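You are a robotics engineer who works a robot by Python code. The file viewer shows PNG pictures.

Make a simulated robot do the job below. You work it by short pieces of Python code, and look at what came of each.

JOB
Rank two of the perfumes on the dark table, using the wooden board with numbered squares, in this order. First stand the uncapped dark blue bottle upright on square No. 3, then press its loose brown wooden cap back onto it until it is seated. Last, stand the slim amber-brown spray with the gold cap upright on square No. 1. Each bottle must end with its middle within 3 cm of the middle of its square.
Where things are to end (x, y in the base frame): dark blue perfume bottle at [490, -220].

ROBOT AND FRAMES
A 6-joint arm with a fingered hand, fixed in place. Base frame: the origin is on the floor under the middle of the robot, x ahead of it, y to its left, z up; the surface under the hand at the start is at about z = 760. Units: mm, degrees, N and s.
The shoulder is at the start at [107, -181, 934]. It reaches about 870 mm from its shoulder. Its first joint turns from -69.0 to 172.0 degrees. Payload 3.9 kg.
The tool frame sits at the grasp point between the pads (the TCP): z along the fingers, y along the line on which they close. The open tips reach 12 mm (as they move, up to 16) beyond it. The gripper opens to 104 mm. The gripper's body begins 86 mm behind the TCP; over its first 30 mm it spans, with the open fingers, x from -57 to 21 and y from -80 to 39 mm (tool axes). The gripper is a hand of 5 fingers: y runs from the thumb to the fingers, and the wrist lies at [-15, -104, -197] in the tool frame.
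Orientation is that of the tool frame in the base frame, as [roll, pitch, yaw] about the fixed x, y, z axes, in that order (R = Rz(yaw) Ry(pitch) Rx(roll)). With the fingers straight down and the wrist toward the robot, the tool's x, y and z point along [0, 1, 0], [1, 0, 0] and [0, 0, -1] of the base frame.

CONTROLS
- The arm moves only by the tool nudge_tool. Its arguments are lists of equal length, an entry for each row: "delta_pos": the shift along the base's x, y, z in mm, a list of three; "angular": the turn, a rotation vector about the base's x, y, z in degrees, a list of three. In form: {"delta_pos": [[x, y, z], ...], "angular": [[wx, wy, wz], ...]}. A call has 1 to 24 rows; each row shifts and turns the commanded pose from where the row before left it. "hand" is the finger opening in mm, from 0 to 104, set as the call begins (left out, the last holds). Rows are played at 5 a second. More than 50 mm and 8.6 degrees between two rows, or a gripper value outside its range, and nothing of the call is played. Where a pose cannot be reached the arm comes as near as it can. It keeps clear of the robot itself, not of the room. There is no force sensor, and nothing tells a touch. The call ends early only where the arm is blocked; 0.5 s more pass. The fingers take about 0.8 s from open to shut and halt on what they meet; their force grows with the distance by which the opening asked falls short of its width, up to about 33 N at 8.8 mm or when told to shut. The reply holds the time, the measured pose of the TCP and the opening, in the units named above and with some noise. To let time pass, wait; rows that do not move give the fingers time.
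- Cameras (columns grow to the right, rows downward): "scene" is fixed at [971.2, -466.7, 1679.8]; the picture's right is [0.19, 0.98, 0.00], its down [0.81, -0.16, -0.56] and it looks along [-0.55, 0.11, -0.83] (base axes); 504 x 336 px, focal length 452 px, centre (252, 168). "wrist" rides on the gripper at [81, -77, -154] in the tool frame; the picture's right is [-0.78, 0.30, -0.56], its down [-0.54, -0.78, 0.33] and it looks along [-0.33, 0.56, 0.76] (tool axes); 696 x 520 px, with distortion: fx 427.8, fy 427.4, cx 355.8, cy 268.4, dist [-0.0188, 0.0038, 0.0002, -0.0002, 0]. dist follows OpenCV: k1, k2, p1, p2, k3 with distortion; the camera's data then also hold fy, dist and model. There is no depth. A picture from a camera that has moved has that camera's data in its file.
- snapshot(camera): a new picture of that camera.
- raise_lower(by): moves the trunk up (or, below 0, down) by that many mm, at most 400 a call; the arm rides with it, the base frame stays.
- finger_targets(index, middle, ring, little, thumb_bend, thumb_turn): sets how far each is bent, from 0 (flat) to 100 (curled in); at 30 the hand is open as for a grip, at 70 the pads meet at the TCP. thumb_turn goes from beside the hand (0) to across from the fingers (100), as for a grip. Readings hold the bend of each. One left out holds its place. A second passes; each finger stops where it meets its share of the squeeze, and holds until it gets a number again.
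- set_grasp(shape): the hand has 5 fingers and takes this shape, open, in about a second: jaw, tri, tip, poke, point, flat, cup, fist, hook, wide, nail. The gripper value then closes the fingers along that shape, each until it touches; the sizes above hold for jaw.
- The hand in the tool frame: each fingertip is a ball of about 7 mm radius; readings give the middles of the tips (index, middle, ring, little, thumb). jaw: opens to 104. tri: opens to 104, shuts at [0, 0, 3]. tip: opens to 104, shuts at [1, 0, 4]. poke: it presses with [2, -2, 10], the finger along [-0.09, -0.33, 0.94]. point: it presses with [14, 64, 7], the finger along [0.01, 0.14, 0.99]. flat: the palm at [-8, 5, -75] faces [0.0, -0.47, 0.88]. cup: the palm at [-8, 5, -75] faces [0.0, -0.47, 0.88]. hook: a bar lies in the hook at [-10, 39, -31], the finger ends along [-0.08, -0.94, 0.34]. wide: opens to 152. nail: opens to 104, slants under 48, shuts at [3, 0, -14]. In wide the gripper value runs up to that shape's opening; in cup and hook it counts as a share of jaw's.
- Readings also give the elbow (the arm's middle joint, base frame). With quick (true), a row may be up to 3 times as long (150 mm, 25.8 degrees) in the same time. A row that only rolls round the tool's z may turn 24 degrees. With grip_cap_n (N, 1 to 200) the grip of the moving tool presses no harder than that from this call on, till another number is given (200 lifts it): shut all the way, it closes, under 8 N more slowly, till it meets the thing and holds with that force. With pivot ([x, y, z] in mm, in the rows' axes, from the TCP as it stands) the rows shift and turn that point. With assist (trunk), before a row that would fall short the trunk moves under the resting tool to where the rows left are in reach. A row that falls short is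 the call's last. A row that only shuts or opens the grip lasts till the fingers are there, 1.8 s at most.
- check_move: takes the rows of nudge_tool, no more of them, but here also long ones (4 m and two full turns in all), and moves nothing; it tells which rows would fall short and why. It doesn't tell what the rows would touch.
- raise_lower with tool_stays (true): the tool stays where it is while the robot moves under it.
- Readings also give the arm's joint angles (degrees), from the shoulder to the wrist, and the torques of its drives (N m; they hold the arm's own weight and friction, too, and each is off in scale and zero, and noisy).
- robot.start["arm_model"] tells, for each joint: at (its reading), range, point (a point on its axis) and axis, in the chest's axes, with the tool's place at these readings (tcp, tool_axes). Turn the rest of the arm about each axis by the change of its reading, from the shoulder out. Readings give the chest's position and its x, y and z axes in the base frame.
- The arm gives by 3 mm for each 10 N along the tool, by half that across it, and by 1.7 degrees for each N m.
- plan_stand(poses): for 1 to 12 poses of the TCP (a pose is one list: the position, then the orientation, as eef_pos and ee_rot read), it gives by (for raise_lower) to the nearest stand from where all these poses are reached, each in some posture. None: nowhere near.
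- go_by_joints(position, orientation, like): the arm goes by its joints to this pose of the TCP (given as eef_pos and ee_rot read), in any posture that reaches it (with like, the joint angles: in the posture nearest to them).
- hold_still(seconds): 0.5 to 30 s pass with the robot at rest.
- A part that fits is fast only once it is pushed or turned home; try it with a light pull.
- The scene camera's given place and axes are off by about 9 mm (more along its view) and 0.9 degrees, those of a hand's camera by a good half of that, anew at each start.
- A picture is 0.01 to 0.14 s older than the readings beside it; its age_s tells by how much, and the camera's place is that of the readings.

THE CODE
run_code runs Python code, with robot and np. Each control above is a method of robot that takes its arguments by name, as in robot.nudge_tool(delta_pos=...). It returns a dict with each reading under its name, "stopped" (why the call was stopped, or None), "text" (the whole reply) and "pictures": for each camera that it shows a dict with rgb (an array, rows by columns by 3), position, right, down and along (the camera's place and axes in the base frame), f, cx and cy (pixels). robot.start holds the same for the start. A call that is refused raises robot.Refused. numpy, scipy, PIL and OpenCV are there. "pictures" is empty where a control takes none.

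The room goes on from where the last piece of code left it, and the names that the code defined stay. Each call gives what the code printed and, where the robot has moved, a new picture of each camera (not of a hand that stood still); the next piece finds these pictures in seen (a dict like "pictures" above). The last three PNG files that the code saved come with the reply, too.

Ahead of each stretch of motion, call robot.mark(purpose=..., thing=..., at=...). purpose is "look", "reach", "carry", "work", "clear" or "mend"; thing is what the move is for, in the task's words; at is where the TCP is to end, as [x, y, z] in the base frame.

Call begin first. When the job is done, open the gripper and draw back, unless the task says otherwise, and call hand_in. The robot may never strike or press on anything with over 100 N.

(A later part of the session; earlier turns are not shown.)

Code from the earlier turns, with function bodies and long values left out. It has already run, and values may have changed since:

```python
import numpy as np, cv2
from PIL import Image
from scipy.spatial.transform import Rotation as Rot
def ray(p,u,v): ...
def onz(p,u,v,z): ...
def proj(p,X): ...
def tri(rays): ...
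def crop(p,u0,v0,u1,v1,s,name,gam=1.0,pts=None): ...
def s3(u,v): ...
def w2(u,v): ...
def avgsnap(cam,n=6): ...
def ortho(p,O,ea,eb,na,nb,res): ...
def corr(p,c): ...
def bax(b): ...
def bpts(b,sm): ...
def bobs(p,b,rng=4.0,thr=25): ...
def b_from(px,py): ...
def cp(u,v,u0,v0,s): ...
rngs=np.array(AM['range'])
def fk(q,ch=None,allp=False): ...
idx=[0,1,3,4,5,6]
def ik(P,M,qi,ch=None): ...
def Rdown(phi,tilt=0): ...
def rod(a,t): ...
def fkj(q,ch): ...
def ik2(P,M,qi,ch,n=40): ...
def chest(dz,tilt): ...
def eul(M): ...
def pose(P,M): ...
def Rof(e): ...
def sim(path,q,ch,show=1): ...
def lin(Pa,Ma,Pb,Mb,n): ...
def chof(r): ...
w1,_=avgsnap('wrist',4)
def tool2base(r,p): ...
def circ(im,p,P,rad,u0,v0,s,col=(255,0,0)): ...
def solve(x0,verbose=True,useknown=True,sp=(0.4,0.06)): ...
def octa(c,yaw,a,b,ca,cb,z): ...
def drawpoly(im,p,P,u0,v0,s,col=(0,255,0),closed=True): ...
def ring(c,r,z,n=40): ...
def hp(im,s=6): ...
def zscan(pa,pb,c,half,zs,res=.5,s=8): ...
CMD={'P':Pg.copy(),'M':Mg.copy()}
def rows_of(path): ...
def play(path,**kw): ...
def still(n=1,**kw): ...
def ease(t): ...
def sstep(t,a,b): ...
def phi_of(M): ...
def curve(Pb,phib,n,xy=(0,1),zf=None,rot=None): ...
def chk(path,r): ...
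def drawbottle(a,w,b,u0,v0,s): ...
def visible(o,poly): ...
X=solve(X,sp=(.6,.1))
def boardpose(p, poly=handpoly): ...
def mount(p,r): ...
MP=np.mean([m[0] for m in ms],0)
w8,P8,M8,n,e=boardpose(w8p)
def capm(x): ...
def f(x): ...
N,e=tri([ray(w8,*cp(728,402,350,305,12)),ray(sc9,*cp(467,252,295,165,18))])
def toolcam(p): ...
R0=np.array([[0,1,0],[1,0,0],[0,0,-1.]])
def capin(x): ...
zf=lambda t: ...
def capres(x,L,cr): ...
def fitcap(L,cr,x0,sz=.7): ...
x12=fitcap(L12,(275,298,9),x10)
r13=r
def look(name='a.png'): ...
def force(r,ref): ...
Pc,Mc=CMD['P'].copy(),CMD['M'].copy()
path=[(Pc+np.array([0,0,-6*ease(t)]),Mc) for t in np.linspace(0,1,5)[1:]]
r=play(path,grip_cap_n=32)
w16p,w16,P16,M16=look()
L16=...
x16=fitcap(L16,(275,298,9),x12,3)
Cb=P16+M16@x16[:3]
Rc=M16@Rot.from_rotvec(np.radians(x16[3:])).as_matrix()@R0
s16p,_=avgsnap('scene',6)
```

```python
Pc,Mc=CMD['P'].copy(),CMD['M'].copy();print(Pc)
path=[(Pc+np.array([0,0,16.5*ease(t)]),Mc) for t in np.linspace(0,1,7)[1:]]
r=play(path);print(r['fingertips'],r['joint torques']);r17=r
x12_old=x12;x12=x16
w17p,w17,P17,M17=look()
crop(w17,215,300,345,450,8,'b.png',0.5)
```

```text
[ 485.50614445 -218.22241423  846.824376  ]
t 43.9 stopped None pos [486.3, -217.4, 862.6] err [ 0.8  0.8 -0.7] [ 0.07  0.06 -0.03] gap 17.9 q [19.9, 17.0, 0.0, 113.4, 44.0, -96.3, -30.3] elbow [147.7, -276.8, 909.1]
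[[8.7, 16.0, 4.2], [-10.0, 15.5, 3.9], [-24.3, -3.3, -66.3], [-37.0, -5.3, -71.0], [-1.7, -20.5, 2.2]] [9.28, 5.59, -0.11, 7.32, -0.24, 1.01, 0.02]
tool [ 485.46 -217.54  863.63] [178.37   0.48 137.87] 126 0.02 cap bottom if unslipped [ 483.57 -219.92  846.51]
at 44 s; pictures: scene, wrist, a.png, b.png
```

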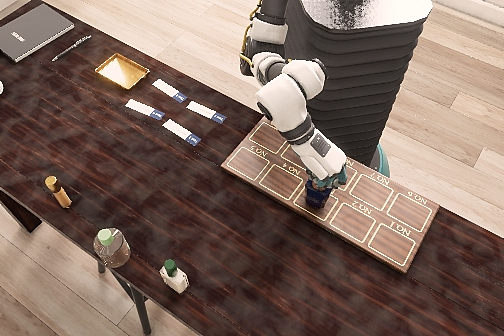

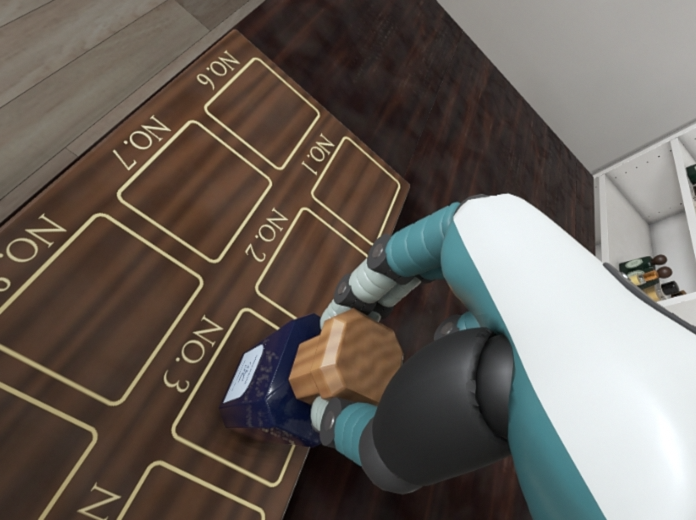

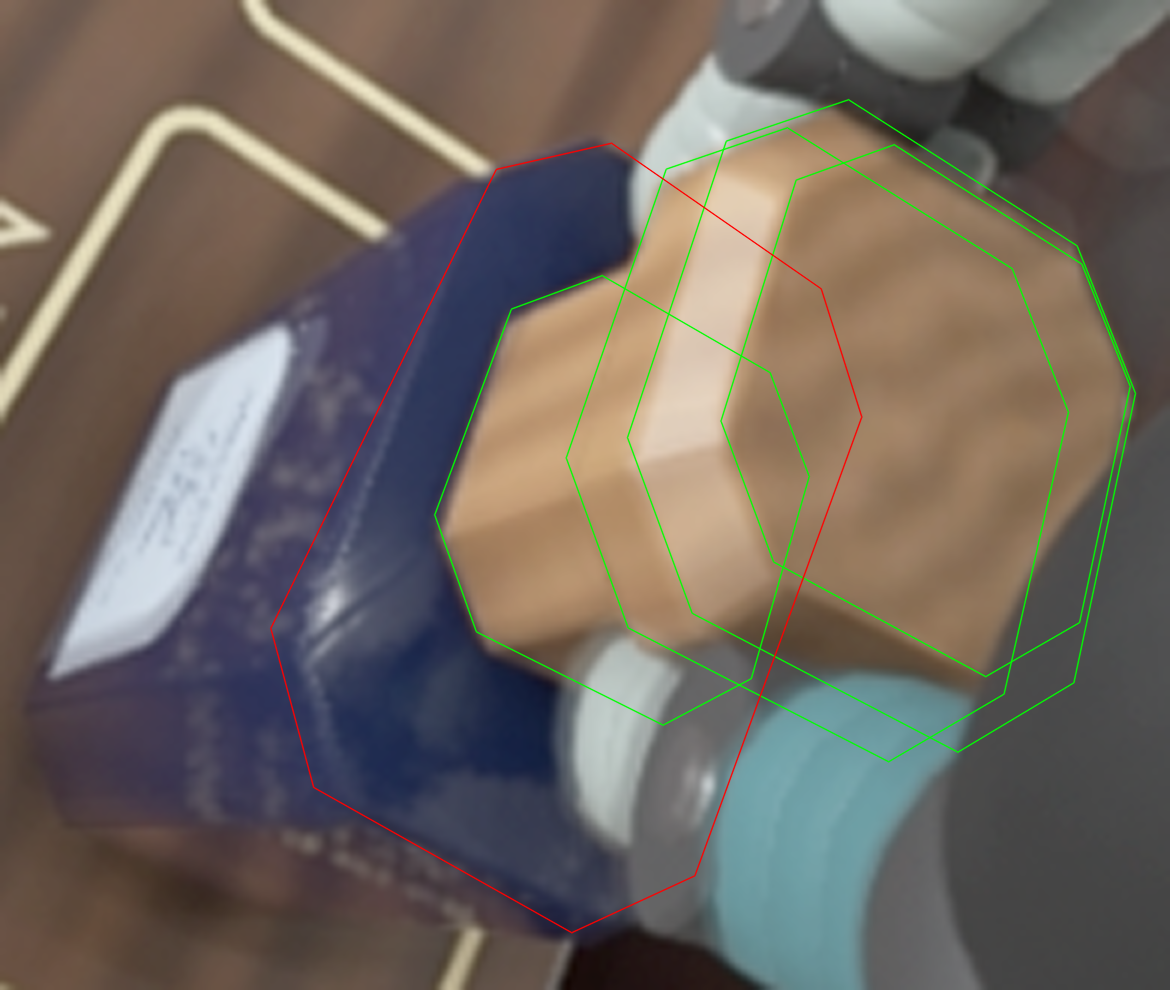

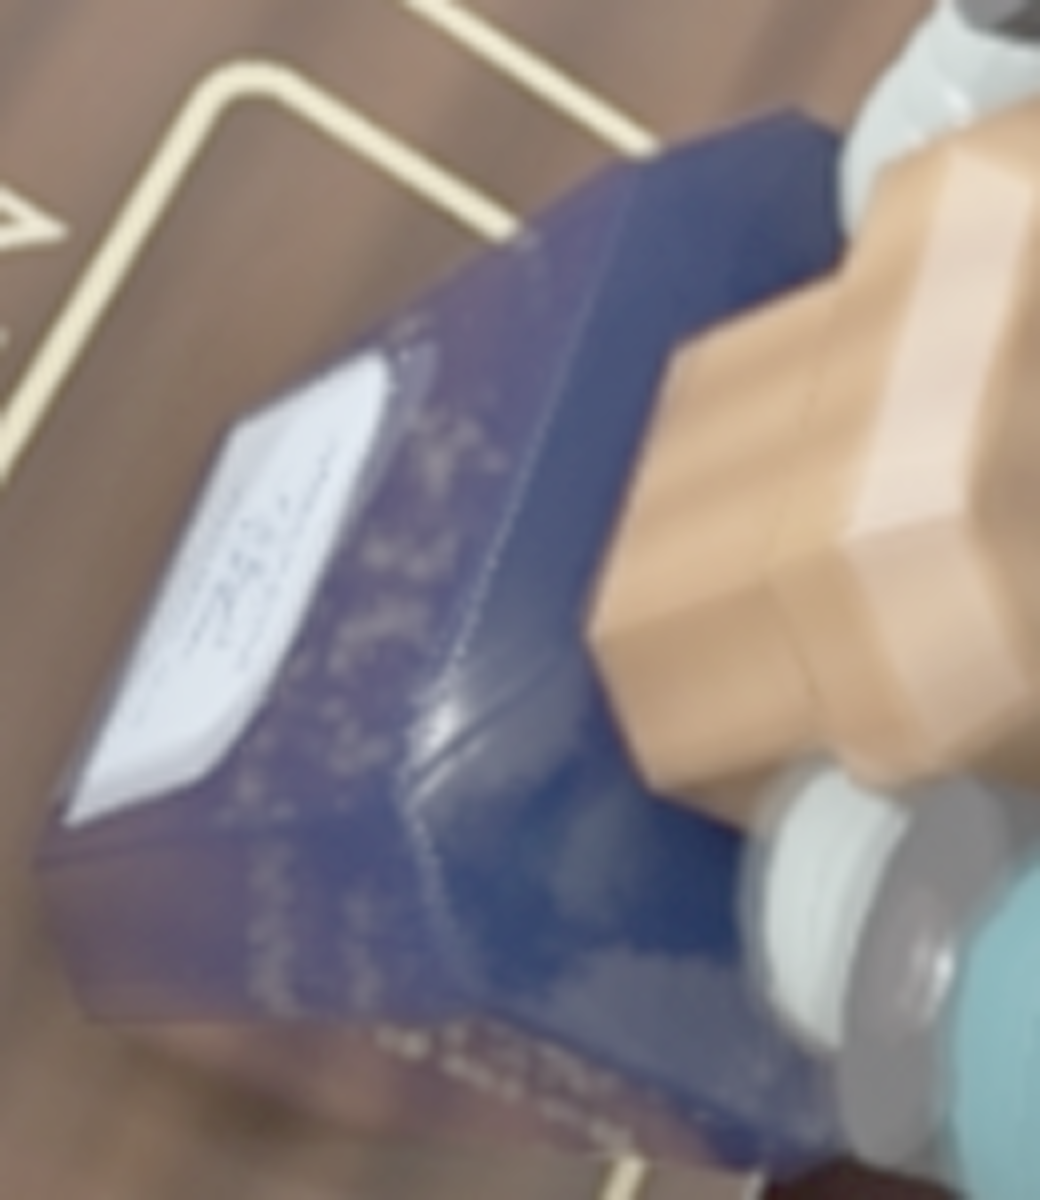

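```python
Pc,Mc=CMD['P'].copy(),CMD['M'].copy()
path=[(Pc+np.array([0,0,-4.5*ease(t)]),Mc) for t in np.linspace(0,1,4)[1:]]
r=play(path,grip_cap_n=22);print(r['fingertips'],r['joint torques'])
robot.mark(purpose="clear",thing="dark blue bottle with its cap",at=[486,-218,859])
r=still(1,hand=72);print(r['fingertips'],r['joint torques'])
w18p,w18,P18,M18=look()
```

```text
t 45.4 stopped None pos [485.3, -216.1, 861.2] err [-0.2  2.1  2.4] [ 0.08 -0.22  0.07] gap 18.7 q [19.6, 16.9, 0.0, 113.3, 43.9, -95.9, -30.7] elbow [141.7, -277.2, 909.9]
[[8.9, 14.9, 3.9], [-8.0, 16.1, 4.8], [-24.3, -3.3, -66.3], [-37.0, -5.3, -71.0], [-2.1, -22.4, 2.6]] [7.0, 5.36, -0.01, 5.13, -0.41, 0.62, -0.02]
t 47.1 stopped None pos [484.6, -217.0, 856.8] err [-0.9  1.2 -2. ] [-0.   -0.02  0.07] gap 70.0 q [19.4, 16.8, 0.0, 113.1, 43.7, -95.8, -30.8] elbow [141.1, -281.1, 907.5]
[[8.7, 42.9, 3.9], [-9.5, 43.7, 3.6], [-24.7, -7.6, -56.1], [-36.6, -8.6, -61.4], [0.3, -44.4, 2.6]] [8.55, 4.86, -0.15, 6.45, -0.27, 0.76, 0.02]
tool [ 484.49 -217.14  858.85] [178.38   0.49 137.87] 125 0.025 cap bottom if unslipped [ 482.61 -219.53  841.74]
at 47 s; pictures: scene, wrist, a.png
```

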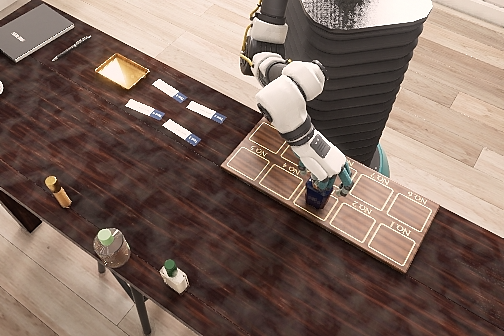

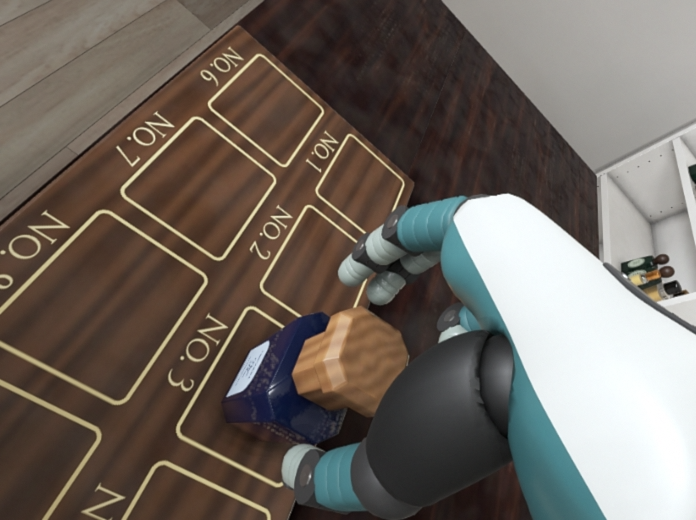

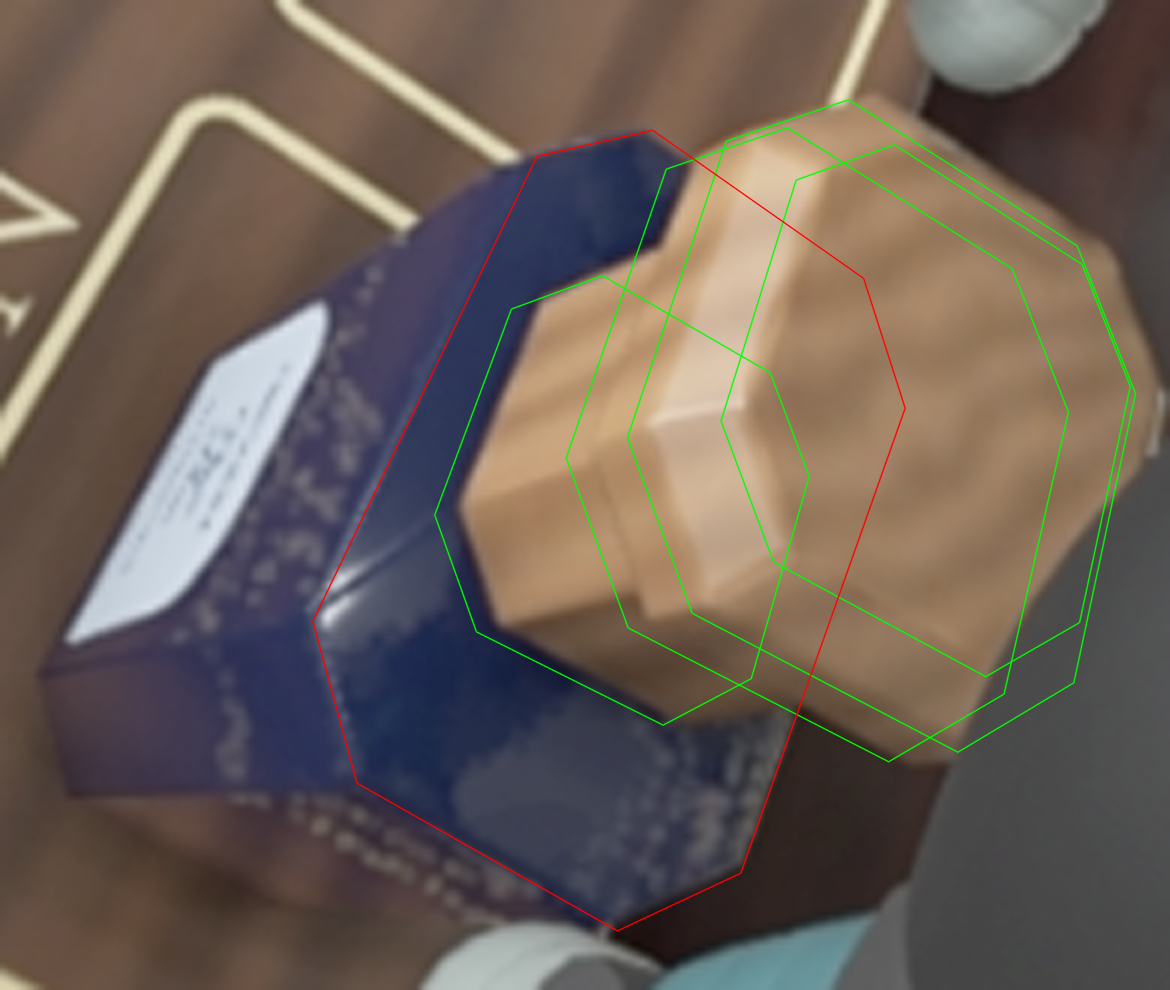

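```python
s18p,_=avgsnap('scene',6);sc=corr(s18p,X[:6])
a=crop(sc,35,168,85,218,18,'a.png',0.8)
tp_=cp(207,168,25,160,8)
for z in(850,855,860,865):print(z,onz(sc,*tp_,z).round(1))
print('base',onz(sc,*cp(328,345,25,160,8),761.5).round(1))
Ab=onz(sc,*tp_,857)
for z,rr in((761.5,13),(822,13),(857,13)):drawpoly(a,sc,ring(Ab,rr,z),35,168,18)
Image.fromarray(a).save('a.png')
ea,eb=bax(X[12:20]);SQ1=X[12:15]+2*X[16]*ea;print('sq1',SQ1.round(1))
ch=chof(r)
for phi in(-75,-60,-45):
    Pb=np.array([378,-787,895.]);za=CMD['P'][2]
    zf=lambda t: za+(935-za)*sstep(t,0,.25)+(Pb[2]-935)*sstep(t,.7,1)
    path=curve(Pb,phi,24,xy=(.1,1),zf=zf);print(phi)
    q=sim(path+[(np.array([378,-787,810.]),Rdown(phi))],np.array(r['joint angles']),ch,3)
```

```text
850 [ 373.  -788.9  850. ]
855 [ 376.7 -786.9  855. ]
860 [ 380.3 -785.   860. ]
865 [ 383.9 -783.   865. ]
base [ 377.8 -786.   761.5]
sq1 [618.2 -87.5 774.3]
-75
   [ 486. -218.  864.] [ 21.  16.   0. 111.  43. -98. -31.] e 0.0 elbow [ 150. -275.  914.] sv 77
   [ 484. -227.  915.] [  25.   20.    0.  116.   47. -103.  -23.] e 0.0 elbow [ 166. -296.  929.] sv 69
   [ 473. -285.  935.] [ 21.  35.   0. 120.  53. -94.  -9.] e 0.0 elbow [ 132. -372.  957.] sv 58
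   [ 455. -380.  935.] [  4.  64.   0. 121.  58. -68.  16.] e 0.0 elbow [  55. -479. 1062.] sv 29
   [ 433. -495.  935.] [-17.  92.   0. 116.  61. -43.  46.] e 72.7 elbow [  44. -496. 1105.] sv 19
   [ 411. -611.  935.] [-20.  95.   0. 104.  60. -46.  64.] e 88.6 elbow [  43. -500. 1117.] sv 17
   [ 393. -710.  926.] [  1.  75.   0.  82.  46. -65.  58.] e 17.9 elbow [  44. -510. 1171.] sv 2
   [ 381. -773.  903.] [ 21.  63.   0.  61.  30. -68.  51.] e 0.0 elbow [  97. -475. 1071.] sv 36
   [ 378. -787.  810.] [ 34.  51.   0.  36.  17. -54.  45.] e 0.0 elbow [ 153. -440. 1043.] sv 29
-60
   [ 486. -218.  864.] [ 21.  16.   0. 111.  43. -98. -31.] e 0.0 elbow [ 150. -275.  914.] sv 77
   [ 484. -227.  915.] [  25.   20.    0.  116.   48. -103.  -23.] e 0.0 elbow [ 167. -296.  929.] sv 69
   [ 473. -285.  935.] [ 21.  36.   0. 119.  55. -94. -10.] e 0.0 elbow [ 133. -374.  959.] sv 59
   [ 455. -380.  935.] [  4.  65.   0. 119.  62. -66.  11.] e 0.0 elbow [  55. -482. 1069.] sv 30
   [ 433. -495.  935.] [-13.  90.   0. 114.  68. -43.  32.] e 76.6 elbow [  50. -494. 1099.] sv 23
   [ 411. -611.  935.] [-16.  93.   0. 103.  67. -43.  46.] e 105.6 elbow [  50. -497. 1109.] sv 23
   [ 393. -710.  926.] [-18.  91.   0.  85.  64. -43.  54.] e 54.6 elbow [  51. -499. 1117.] sv 22
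   [ 381. -773.  903.] [ 13.  69.   0.  63.  45. -59.  39.] e 0.0 elbow [  72. -489. 1092.] sv 29
   [ 378. -787.  810.] [ 28.  55.   0.  40.  32. -49.  28.] e 0.0 elbow [ 130. -452. 1046.] sv 30
-45
   [ 486. -218.  864.] [ 21.  16.   0. 111.  43. -98. -31.] e 0.0 elbow [ 150. -275.  914.] sv 77
   [ 484. -227.  915.] [  25.   20.    0.  116.   48. -103.  -24.] e 0.0 elbow [ 167. -296.  929.] sv 69
   [ 473. -285.  935.] [ 21.  36.   0. 119.  56. -94. -12.] e 0.0 elbow [ 134. -376.  961.] sv 59
   [ 455. -380.  935.] [  5.  66.   0. 118.  66. -66.   5.] e 0.0 elbow [  57. -483. 1072.] sv 31
   [ 433. -495.  935.] [-15.  94.   0. 112.  76. -37.  23.] e 66.8 elbow [  47. -500. 1119.] sv 20
   [ 411. -611.  935.] [-17.  94.   0. 100.  76. -37.  31.] e 100.1 elbow [  49. -501. 1122.] sv 21
   [ 393. -710.  926.] [-18.  92.   0.  82.  77. -37.  33.] e 57.8 elbow [  51. -502. 1126.] sv 21
   [ 381. -773.  903.] [-46. 107.   0.  62. 112. -19.  25.] e 0.0 elbow [ 114. -498. 1245.] sv 8
   [ 378. -787.  810.] [-66. 120.   0.  41. 164. -15. -16.] e 193.8 elbow [ 195. -463. 1239.] sv 8
at 47 s; pictures: a.png
```

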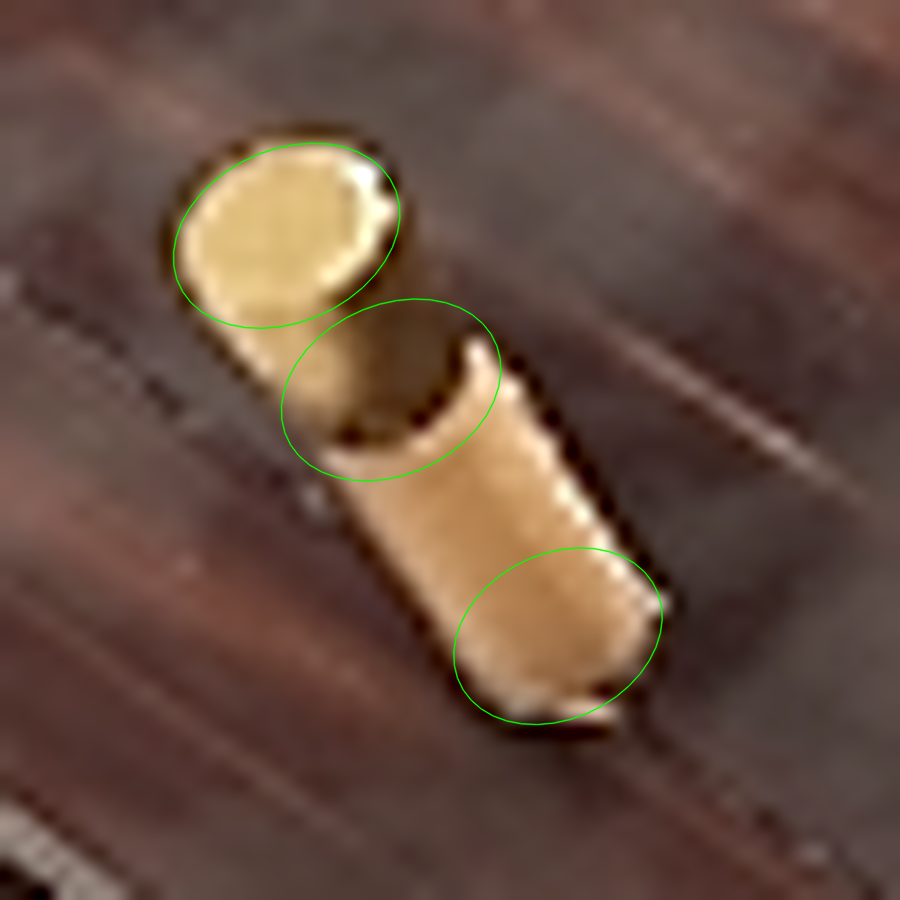

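```python
wB=corr(w1,X[6:12])
LIL,e=tri([ray(sc,*cp(637,595,25,160,8)),ray(wB,370,349)]);print('lily top',LIL.round(),e)
GRN,e=tri([ray(sc,*cp(180,530,150,205,9)),ray(wB,333,271)]);print('green top',GRN.round(),e)
def bez(Pa,pa,Pb,pb,n,ctrl,zc,xy=(.1,1),rot=(.1,1),up=.25,dn=.7,Ma=None):
    out=[]
    for t in np.linspace(0,1,n+1)[1:]:
        f=sstep(t,*xy);p=(1-f)**2*np.array(Pa[:2])+2*f*(1-f)*np.array(ctrl)+f*f*np.array(Pb[:2])
        z=Pa[2]+(zc-Pa[2])*sstep(t,0,up)+(Pb[2]-zc)*sstep(t,dn,1)
        M=Rdown(pa+(pb-pa)*sstep(t,*rot))
        if Ma is not None: M=Rot.from_rotvec(Rot.from_matrix(Ma@Rdown(pa).T).as_rotvec()*(1-sstep(t,.1,.4))).as_matrix()@M
        out.append((np.r_[p,z],M))
    return out
def score(path,q,ch):
    svs=[];es=[];mg=[];dq=[];el=[];j2=[]
    for P,M in path:
        qn,e,pts,sv=ik2(P,M,q,ch);dq.append(abs(qn-q).max());q=qn;svs.append(sv);es.append(e);mg.append(np.minimum(q-rngs[:,0],rngs[:,1]-q)[idx].min());el.append(pts[2][2]);j2.append(q[1])
    return dict(e=round(max(es),1),sv=round(min(svs)),mg=round(min(mg)),dq=round(max(dq)),el=round(min(el)),j2=round(max(j2)))
qc=np.array(r['joint angles'])
for pb in(-75,-62):
  for cx,cy in((560,-560),(620,-580),(680,-600)):
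    for rot in((.1,1),(.1,.7)):
        path=bez(CMD['P'],47.8,(378,-786,895),pb,24,(cx,cy),915,rot=rot)
        print(pb,cx,cy,rot,score(path,qc,ch),'min dist lily',round(min(np.linalg.norm(p[:2]-LIL[:2]) for p,m in path)))
```

```text
lily top [ 529. -674.  862.] [np.float64(0.7431233258836253), np.float64(0.7431233258837204)]
green top [ 616. -552.  868.] [np.float64(1.1629549235627885), np.float64(1.1629549235630197)]
-75 560 -560 (0.1, 1) {'e': np.float64(0.0), 'sv': 36, 'mg': 14, 'dq': 6, 'el': 913, 'j2': 63} min dist lily 74
-75 560 -560 (0.1, 0.7) {'e': np.float64(0.0), 'sv': 36, 'mg': 15, 'dq': 9, 'el': 913, 'j2': 60} min dist lily 74
-75 620 -580 (0.1, 1) {'e': np.float64(0.0), 'sv': 36, 'mg': 14, 'dq': 5, 'el': 913, 'j2': 60} min dist lily 48
-75 620 -580 (0.1, 0.7) {'e': np.float64(0.0), 'sv': 36, 'mg': 15, 'dq': 9, 'el': 913, 'j2': 60} min dist lily 48
-75 680 -600 (0.1, 1) {'e': np.float64(0.0), 'sv': 36, 'mg': 14, 'dq': 6, 'el': 913, 'j2': 60} min dist lily 25
-75 680 -600 (0.1, 0.7) {'e': np.float64(0.0), 'sv': 36, 'mg': 15, 'dq': 8, 'el': 913, 'j2': 60} min dist lily 25
-62 560 -560 (0.1, 1) {'e': np.float64(0.0), 'sv': 32, 'mg': 14, 'dq': 5, 'el': 913, 'j2': 66} min dist lily 74
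-62 560 -560 (0.1, 0.7) {'e': np.float64(0.0), 'sv': 32, 'mg': 14, 'dq': 9, 'el': 913, 'j2': 64} min dist lily 74
-62 620 -580 (0.1, 1) {'e': np.float64(0.0), 'sv': 32, 'mg': 14, 'dq': 5, 'el': 913, 'j2': 64} min dist lily 48
-62 620 -580 (0.1, 0.7) {'e': np.float64(0.0), 'sv': 32, 'mg': 15, 'dq': 8, 'el': 913, 'j2': 64} min dist lily 48
-62 680 -600 (0.1, 1) {'e': np.float64(0.0), 'sv': 32, 'mg': 14, 'dq': 6, 'el': 913, 'j2': 64} min dist lily 25
-62 680 -600 (0.1, 0.7) {'e': np.float64(0.0), 'sv': 32, 'mg': 15, 'dq': 7, 'el': 913, 'j2': 64} min dist lily 25
at 47 s; pictures: none, as the robot has not moved
```

```python
robot.mark(purpose="reach",thing="amber-brown spray with the gold cap",at=[378,-786,812])
path=bez(CMD['P'],phi_of(CMD['M']),(379,-786,895),-70,24,(565,-560),918,xy=(.1,1),rot=(.1,1),up=.22,Ma=CMD['M']);chk(path,r)
print([((np.array([483.6,-220.4,880.5])-p)@m).round(0).tolist() for p,m in path[:8]]);print(score(path,qc,ch))
r=play(path,hand=72);print(r['fingertips'])
```

```text
max step 40.4 8.2
every row is in reach
fingertips at the last pose, as now bent (base frame): [[402.0, -823.0, 891.0], [385.0, -829.0, 891.0], [353.0, -788.0, 951.0], [341.0, -791.0, 957.0], [363.0, -745.0, 892.0]]
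[[-0.0, -2.0, -16.0], [-0.0, -3.0, -3.0], [1.0, -2.0, 14.0], [9.0, 2.0, 29.0], [24.0, 11.0, 37.0], [45.0, 20.0, 38.0], [72.0, 28.0, 38.0], [106.0, 33.0, 38.0]]
{'e': np.float64(0.0), 'sv': 35, 'mg': 15, 'dq': 6, 'el': 913, 'j2': 64}
t 52.6 stopped None pos [378.9, -784.2, 894.4] err [-0.1  1.8 -0.6] [ 0.13 -0.06  0.2 ] gap 70.0 q [20.3, 63.6, 0.0, 59.3, 32.4, -65.4, 48.0] elbow [97.5, -480.4, 1073.0]
[[8.7, 42.9, 3.9], [-9.5, 43.7, 3.6], [-24.7, -7.6, -56.1], [-36.6, -8.6, -61.4], [0.3, -44.4, 2.6]]
at 53 s; pictures: scene, wrist
```

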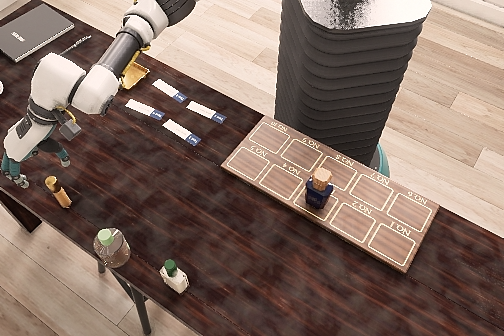

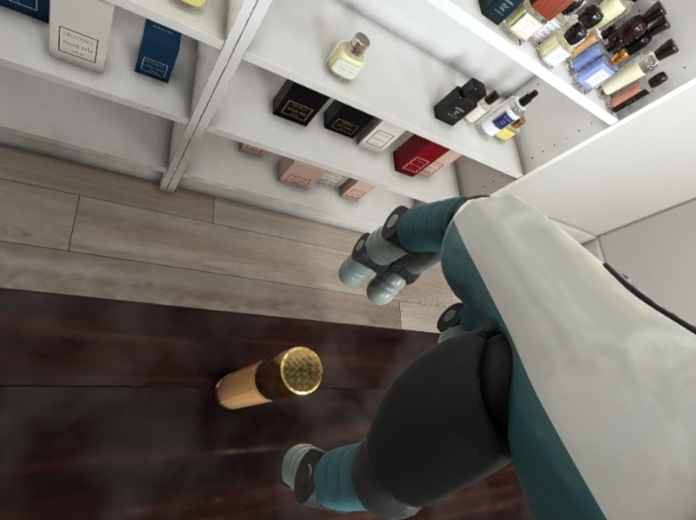

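```python
r19=r;w19p,_=avgsnap('wrist',6);s19p,_=avgsnap('scene',6)
w=corr(w19p,X[6:12]);sc=corr(s19p,X[:6])
T,e=tri([ray(w,301.5,369.7),ray(sc,*cp(285,228,35,168,18))]);print(T.round(1),e)
a=crop(w,205,335,335,420,9,'a.png',0.6)
for z,rr in((761.5,13),(825,13),(T[2],12.5)):drawpoly(a,w,ring(T,rr,z),205,335,9)
Image.fromarray(a).save('a.png')
crop(sc,295,158,345,218,16,'b.png',0.7)
print(mount(w19p,r19)[0],MP)
```

```text
[ 380.2 -784.6  861.3] [np.float64(0.004242125480910059), np.float64(0.004242125481006039)]
[  78.6794982   -67.30485283 -155.70246919] [  79.76646626  -69.34663498 -155.77950467]
at 53 s; pictures: a.png, b.png
```

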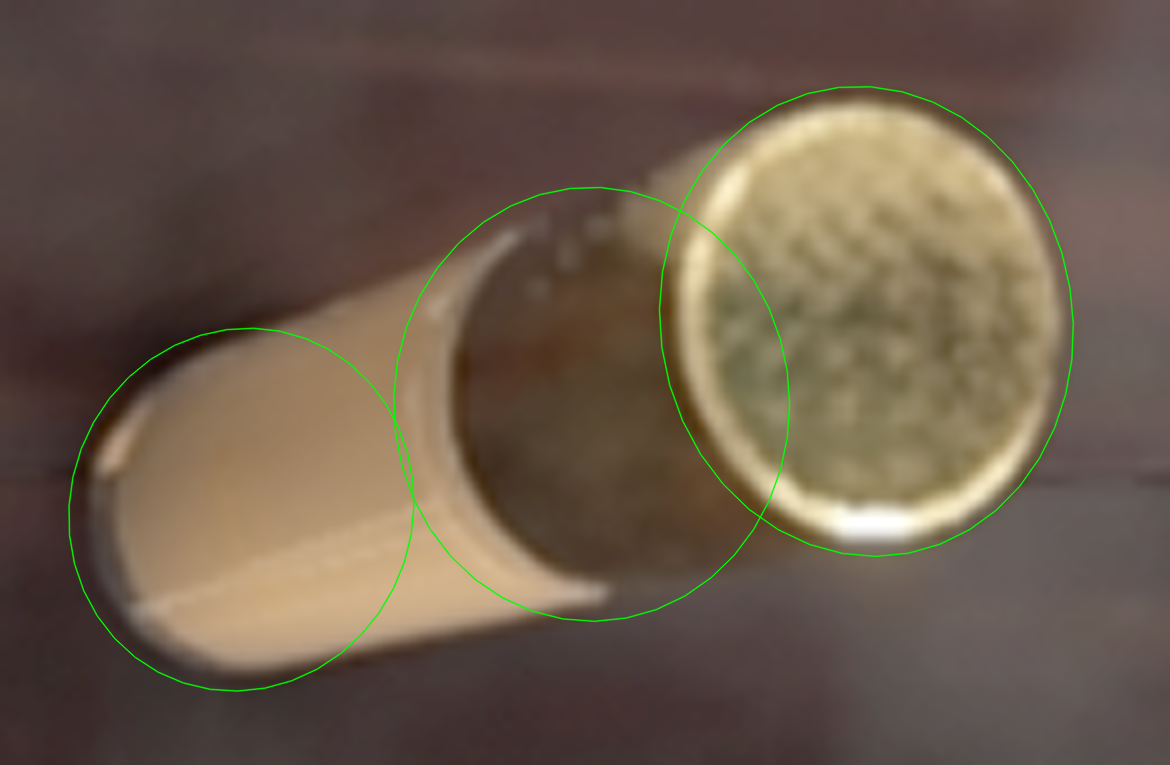

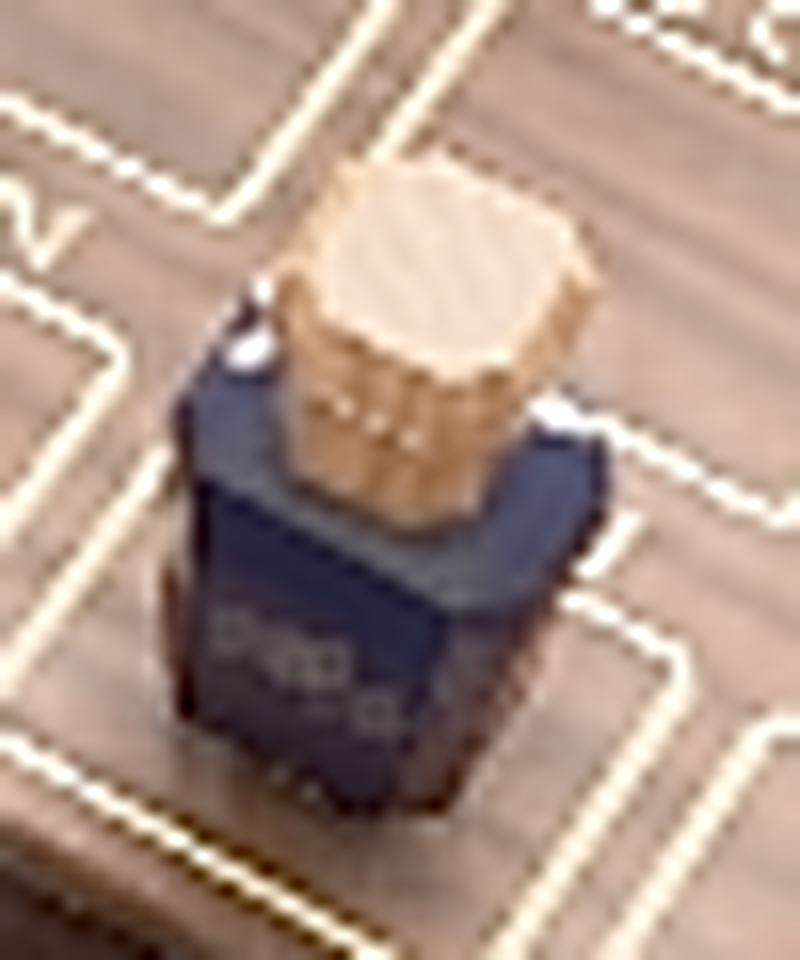

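```python
path=curve([380.6,-784.2,818.5],-70,7,xy=(0,.5));chk(path,r)
r=play(path,hand=60);print(r['fingertips'])
w20p,_=avgsnap('wrist',3);tc=toolcam(w20p)
a=crop(tc,255,300,440,430,6,'a.png',0.6)
for z,rr in((57,12),(-7.5,12),(-42.5,11.7)):drawpoly(a,tc,ring([0,0],rr,z),255,300,6)
Image.fromarray(a).save('a.png')
```

```text
max step 16.3 0.0
every row is in reach
fingertips at the last pose, as now bent (base frame): [[403.0, -821.0, 815.0], [386.0, -828.0, 815.0], [354.0, -786.0, 875.0], [343.0, -789.0, 881.0], [365.0, -743.0, 816.0]]
t 54.5 stopped None pos [381.2, -784.9, 817.1] err [ 0.6 -0.7 -1.4] [0.09 0.03 0.2 ] gap 59.0 q [24.9, 55.1, 0.0, 47.2, 24.8, -56.0, 44.6] elbow [123.9, -453.9, 1039.0]
[[9.4, 36.7, 4.5], [-8.7, 37.4, 3.9], [-24.7, -7.6, -56.1], [-36.6, -8.6, -61.4], [0.1, -37.5, 2.8]]
at 55 s; pictures: scene, wrist, a.png
```

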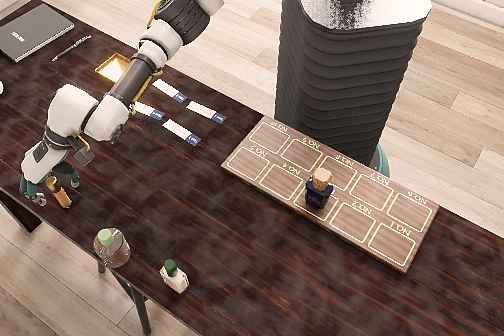

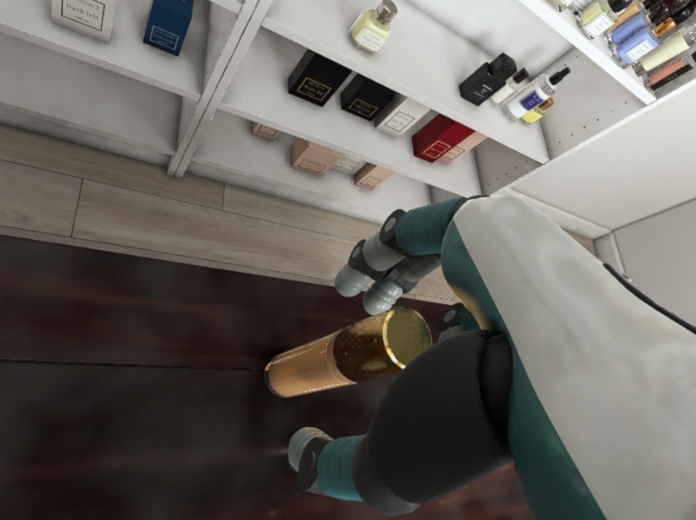

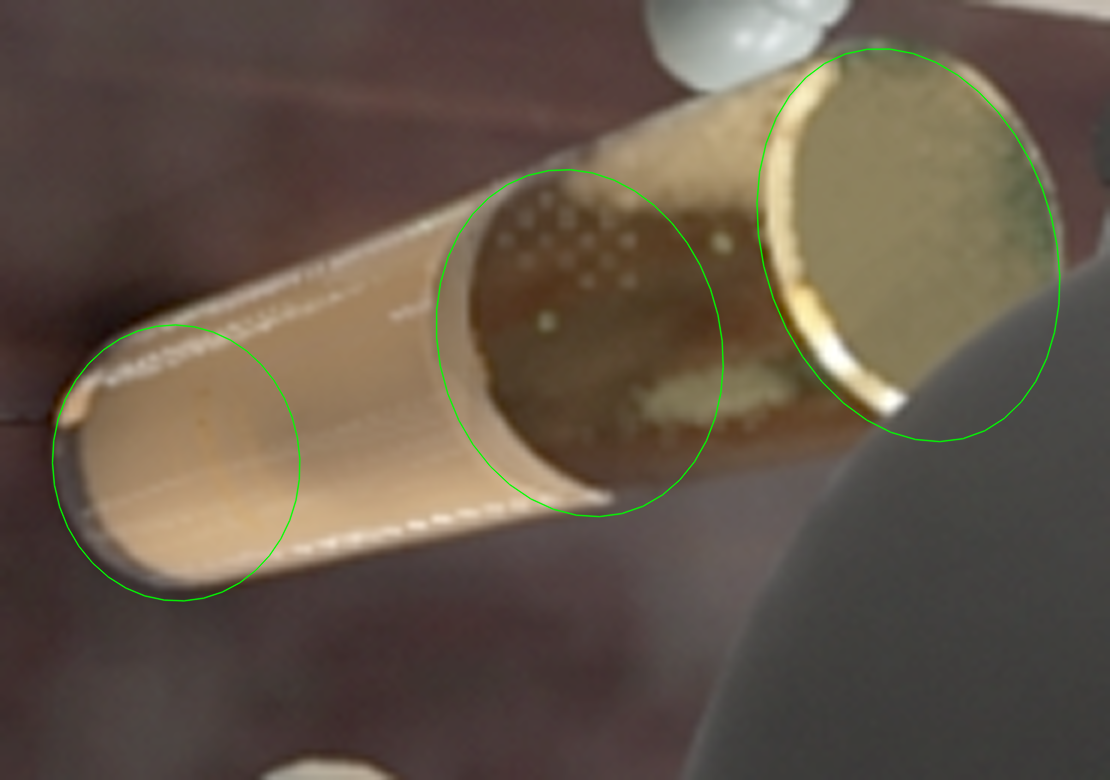

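```python
r=still(1,hand=0,grip_cap_n=7.5);print(r['fingertips'],r['bend'],r['joint torques'])
w21p,_=avgsnap('wrist',3);tc=toolcam(w21p)
a=crop(tc,255,300,440,430,6,'a.png',0.6)
for z,rr in((57,12),(-7.5,12),(-42.5,11.7)):drawpoly(a,tc,ring([0,0],rr,z),255,300,6)
Image.fromarray(a).save('a.png')
```

```text
t 56.9 stopped None pos [381.3, -785.2, 817.6] err [ 0.7 -1.  -0.9] [ 0.13 -0.06  0.2 ] gap 14.6 q [24.9, 55.1, 0.0, 47.2, 24.8, -56.0, 44.6] elbow [122.0, -451.6, 1041.1]
[[9.1, 12.1, 3.5], [-8.8, 11.1, 4.8], [-24.2, -6.7, -57.6], [-35.5, -8.2, -64.1], [0.3, -18.7, 2.5]] [65.0, 67.0, 97.0, 98.0, 61.0, 100.0] [6.48, 19.03, -0.22, 4.77, -0.97, 0.53, 0.01]
at 57 s; pictures: scene, wrist, a.png
```

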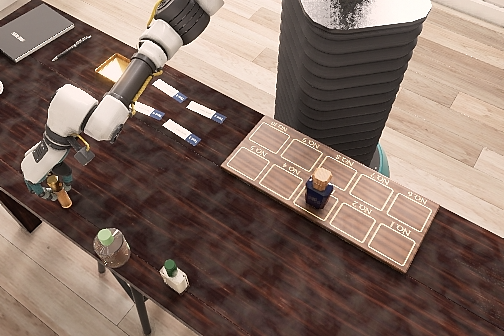

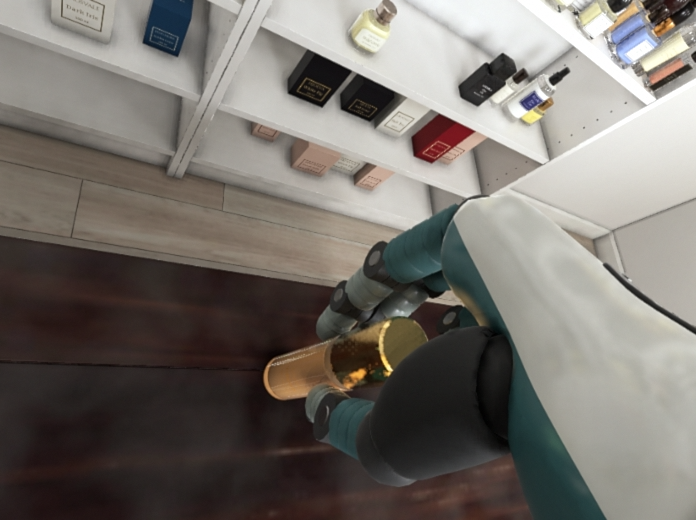

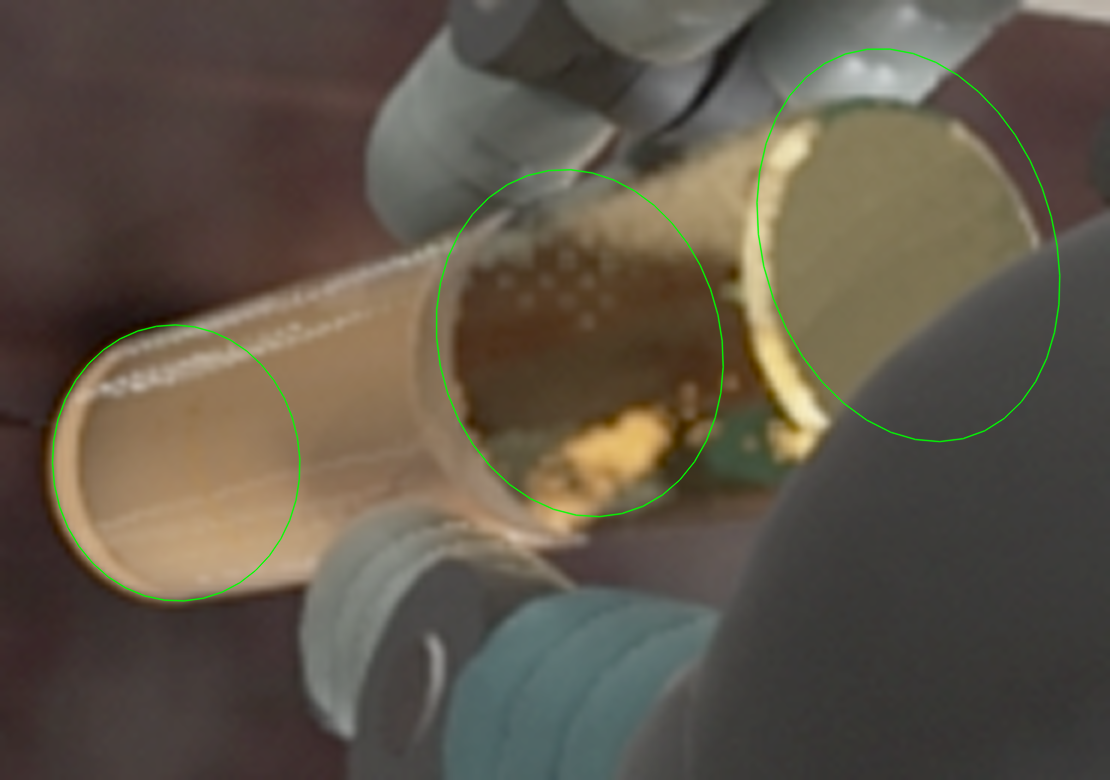

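```python
def trap(t,a,b,k=.25):
    u=float(np.clip((t-a)/(b-a),0,1));v=1/(1-k)
    return v*u*u/(2*k) if u<k else (1-v*(1-u)**2/(2*k) if u>1-k else v*(u-k/2))
Pa=CMD['P'].copy();Pb=np.array([620.5,-86.0,844.]);ctrl=np.array([590,-560.]);path=[]
ff=np.linspace(0,1,400)[:,None];B=(1-ff)**2*Pa[:2]+2*ff*(1-ff)*ctrl+ff**2*Pb[:2];sl=np.r_[0,np.cumsum(np.linalg.norm(np.diff(B,axis=0),axis=1))];sl/=sl[-1]
for t in np.linspace(0,1,25)[1:]:
    f=trap(t,.06,.98);p=[np.interp(f,sl,B[:,i]) for i in(0,1)]
    z=Pa[2]+(938-Pa[2])*sstep(t,0,.34)+(Pb[2]-938)*sstep(t,.66,1)
    path.append((np.r_[p,z],Rdown(-70+120*trap(t,.1,.98))))
qc=np.array(r['joint angles']);print(score(path,qc,chof(r)));chk(path,r)
for nm,o in(('lily',LIL),('green',GRN),('blue',np.array([483.6,-220.4,880.5]))):
    k=np.argmin([np.linalg.norm(p[:2]-o[:2]) for p,m in path]);print(nm,[(round(np.linalg.norm(p[:2]-o[:2])),round(p[2]-57-o[2])) for p,m in path[max(k-2,0):k+2]])
_=sim(path,qc,chof(r),3)
```

```text
{'e': np.float64(0.0), 'sv': 37, 'mg': 15, 'dq': 6, 'el': 968, 'j2': 60}
max step 46.8 7.6
every row is in reach
fingertips at the last pose, as now bent (base frame): [[621.0, -71.0, 840.0], [634.0, -83.0, 840.0], [635.0, -108.0, 902.0], [642.0, -115.0, 908.0], [608.0, -101.0, 841.0]]
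lily [(104, -2), (72, 12), (56, 18), (75, 19)]
green [(125, 13), (96, 13), (85, 13), (99, 13)]
blue [(162, 0), (138, 0), (124, -5), (126, -16)]
   [ 381. -784.  823.] [ 26.  55.   0.  46.  24. -56.  44.] e 0.0 elbow [ 127. -454. 1041.] sv 37
   [ 399. -764.  876.] [ 23.  59.   0.  59.  28. -65.  47.] e 0.0 elbow [ 110. -467. 1053.] sv 41
   [ 458. -683.  931.] [ 25.  58.   0.  75.  29. -75.  42.] e 0.0 elbow [ 117. -464. 1051.] sv 47
   [ 521. -562.  938.] [ 29.  47.   0.  87.  28. -81.  27.] e 0.0 elbow [ 150. -426. 1015.] sv 64
   [ 565. -434.  938.] [ 35.  32.   0.  93.  26. -87.   9.] e 0.0 elbow [ 196. -361.  981.] sv 81
   [ 595. -301.  938.] [ 40.  16.   0.  93.  24. -94.  -9.] e 0.0 elbow [ 240. -274.  968.] sv 95
   [ 614. -170.  907.] [ 43.   0.   0.  85.  20. -94. -28.] e 0.0 elbow [ 260. -184.  970.] sv 109
   [620. -95. 858.] [ 44.  -7.   0.  75.  20. -88. -41.] e 0.0 elbow [ 262. -142.  976.] sv 100
   [620. -86. 844.] [ 44.  -8.   0.  72.  20. -86. -43.] e 0.0 elbow [ 261. -138.  976.] sv 97
at 57 s; pictures: scene, wrist
```

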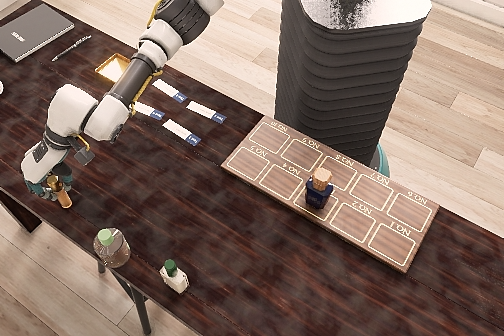

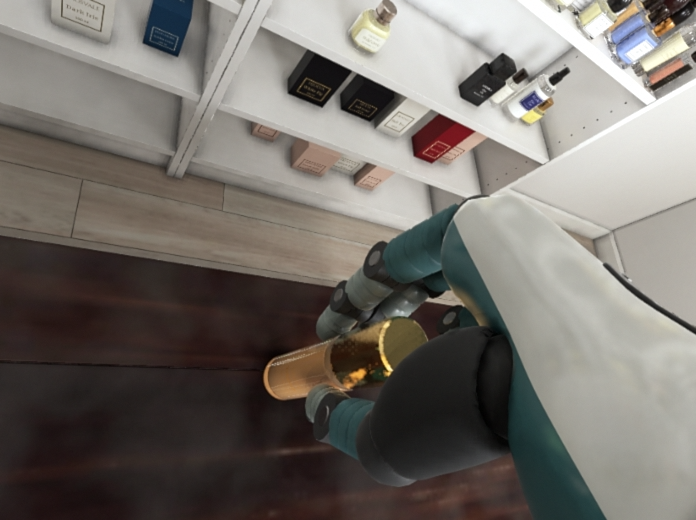

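```python
robot.mark(purpose="carry",thing="amber-brown spray with the gold cap",at=[620,-86,831])
r=play(path,hand=0,grip_cap_n=12);print(r['fingertips'],r['joint torques']);r22=r
w22p,_=avgsnap('wrist',4);s22p,_=avgsnap('scene',4);tc=toolcam(w22p)
a=crop(tc,255,300,440,430,6,'a.png',0.8)
for z,rr in((57,12),(-7.5,12),(-42.5,11.7)):drawpoly(a,tc,ring([0,0],rr,z),255,300,6)
Image.fromarray(a).save('a.png')
crop(s22p,365,185,435,265,12,'b.png',0.8)
```

```text
t 62.8 stopped None pos [621.4, -84.7, 843.8] err [ 0.9  1.3 -0.2] [ 0.13  0.15 -0.1 ] gap 13.3 q [43.8, -8.0, 0.0, 72.5, 19.7, -86.6, -42.5] elbow [261.4, -135.8, 976.1]
[[8.4, 11.1, 4.9], [-8.8, 11.1, 4.8], [-24.9, -3.3, -65.5], [-36.6, -5.8, -69.2], [-0.3, -19.0, 2.7]] [13.57, -1.2, -0.17, 7.42, -0.19, 0.79, -0.02]
at 63 s; pictures: scene, wrist, a.png, b.png
```

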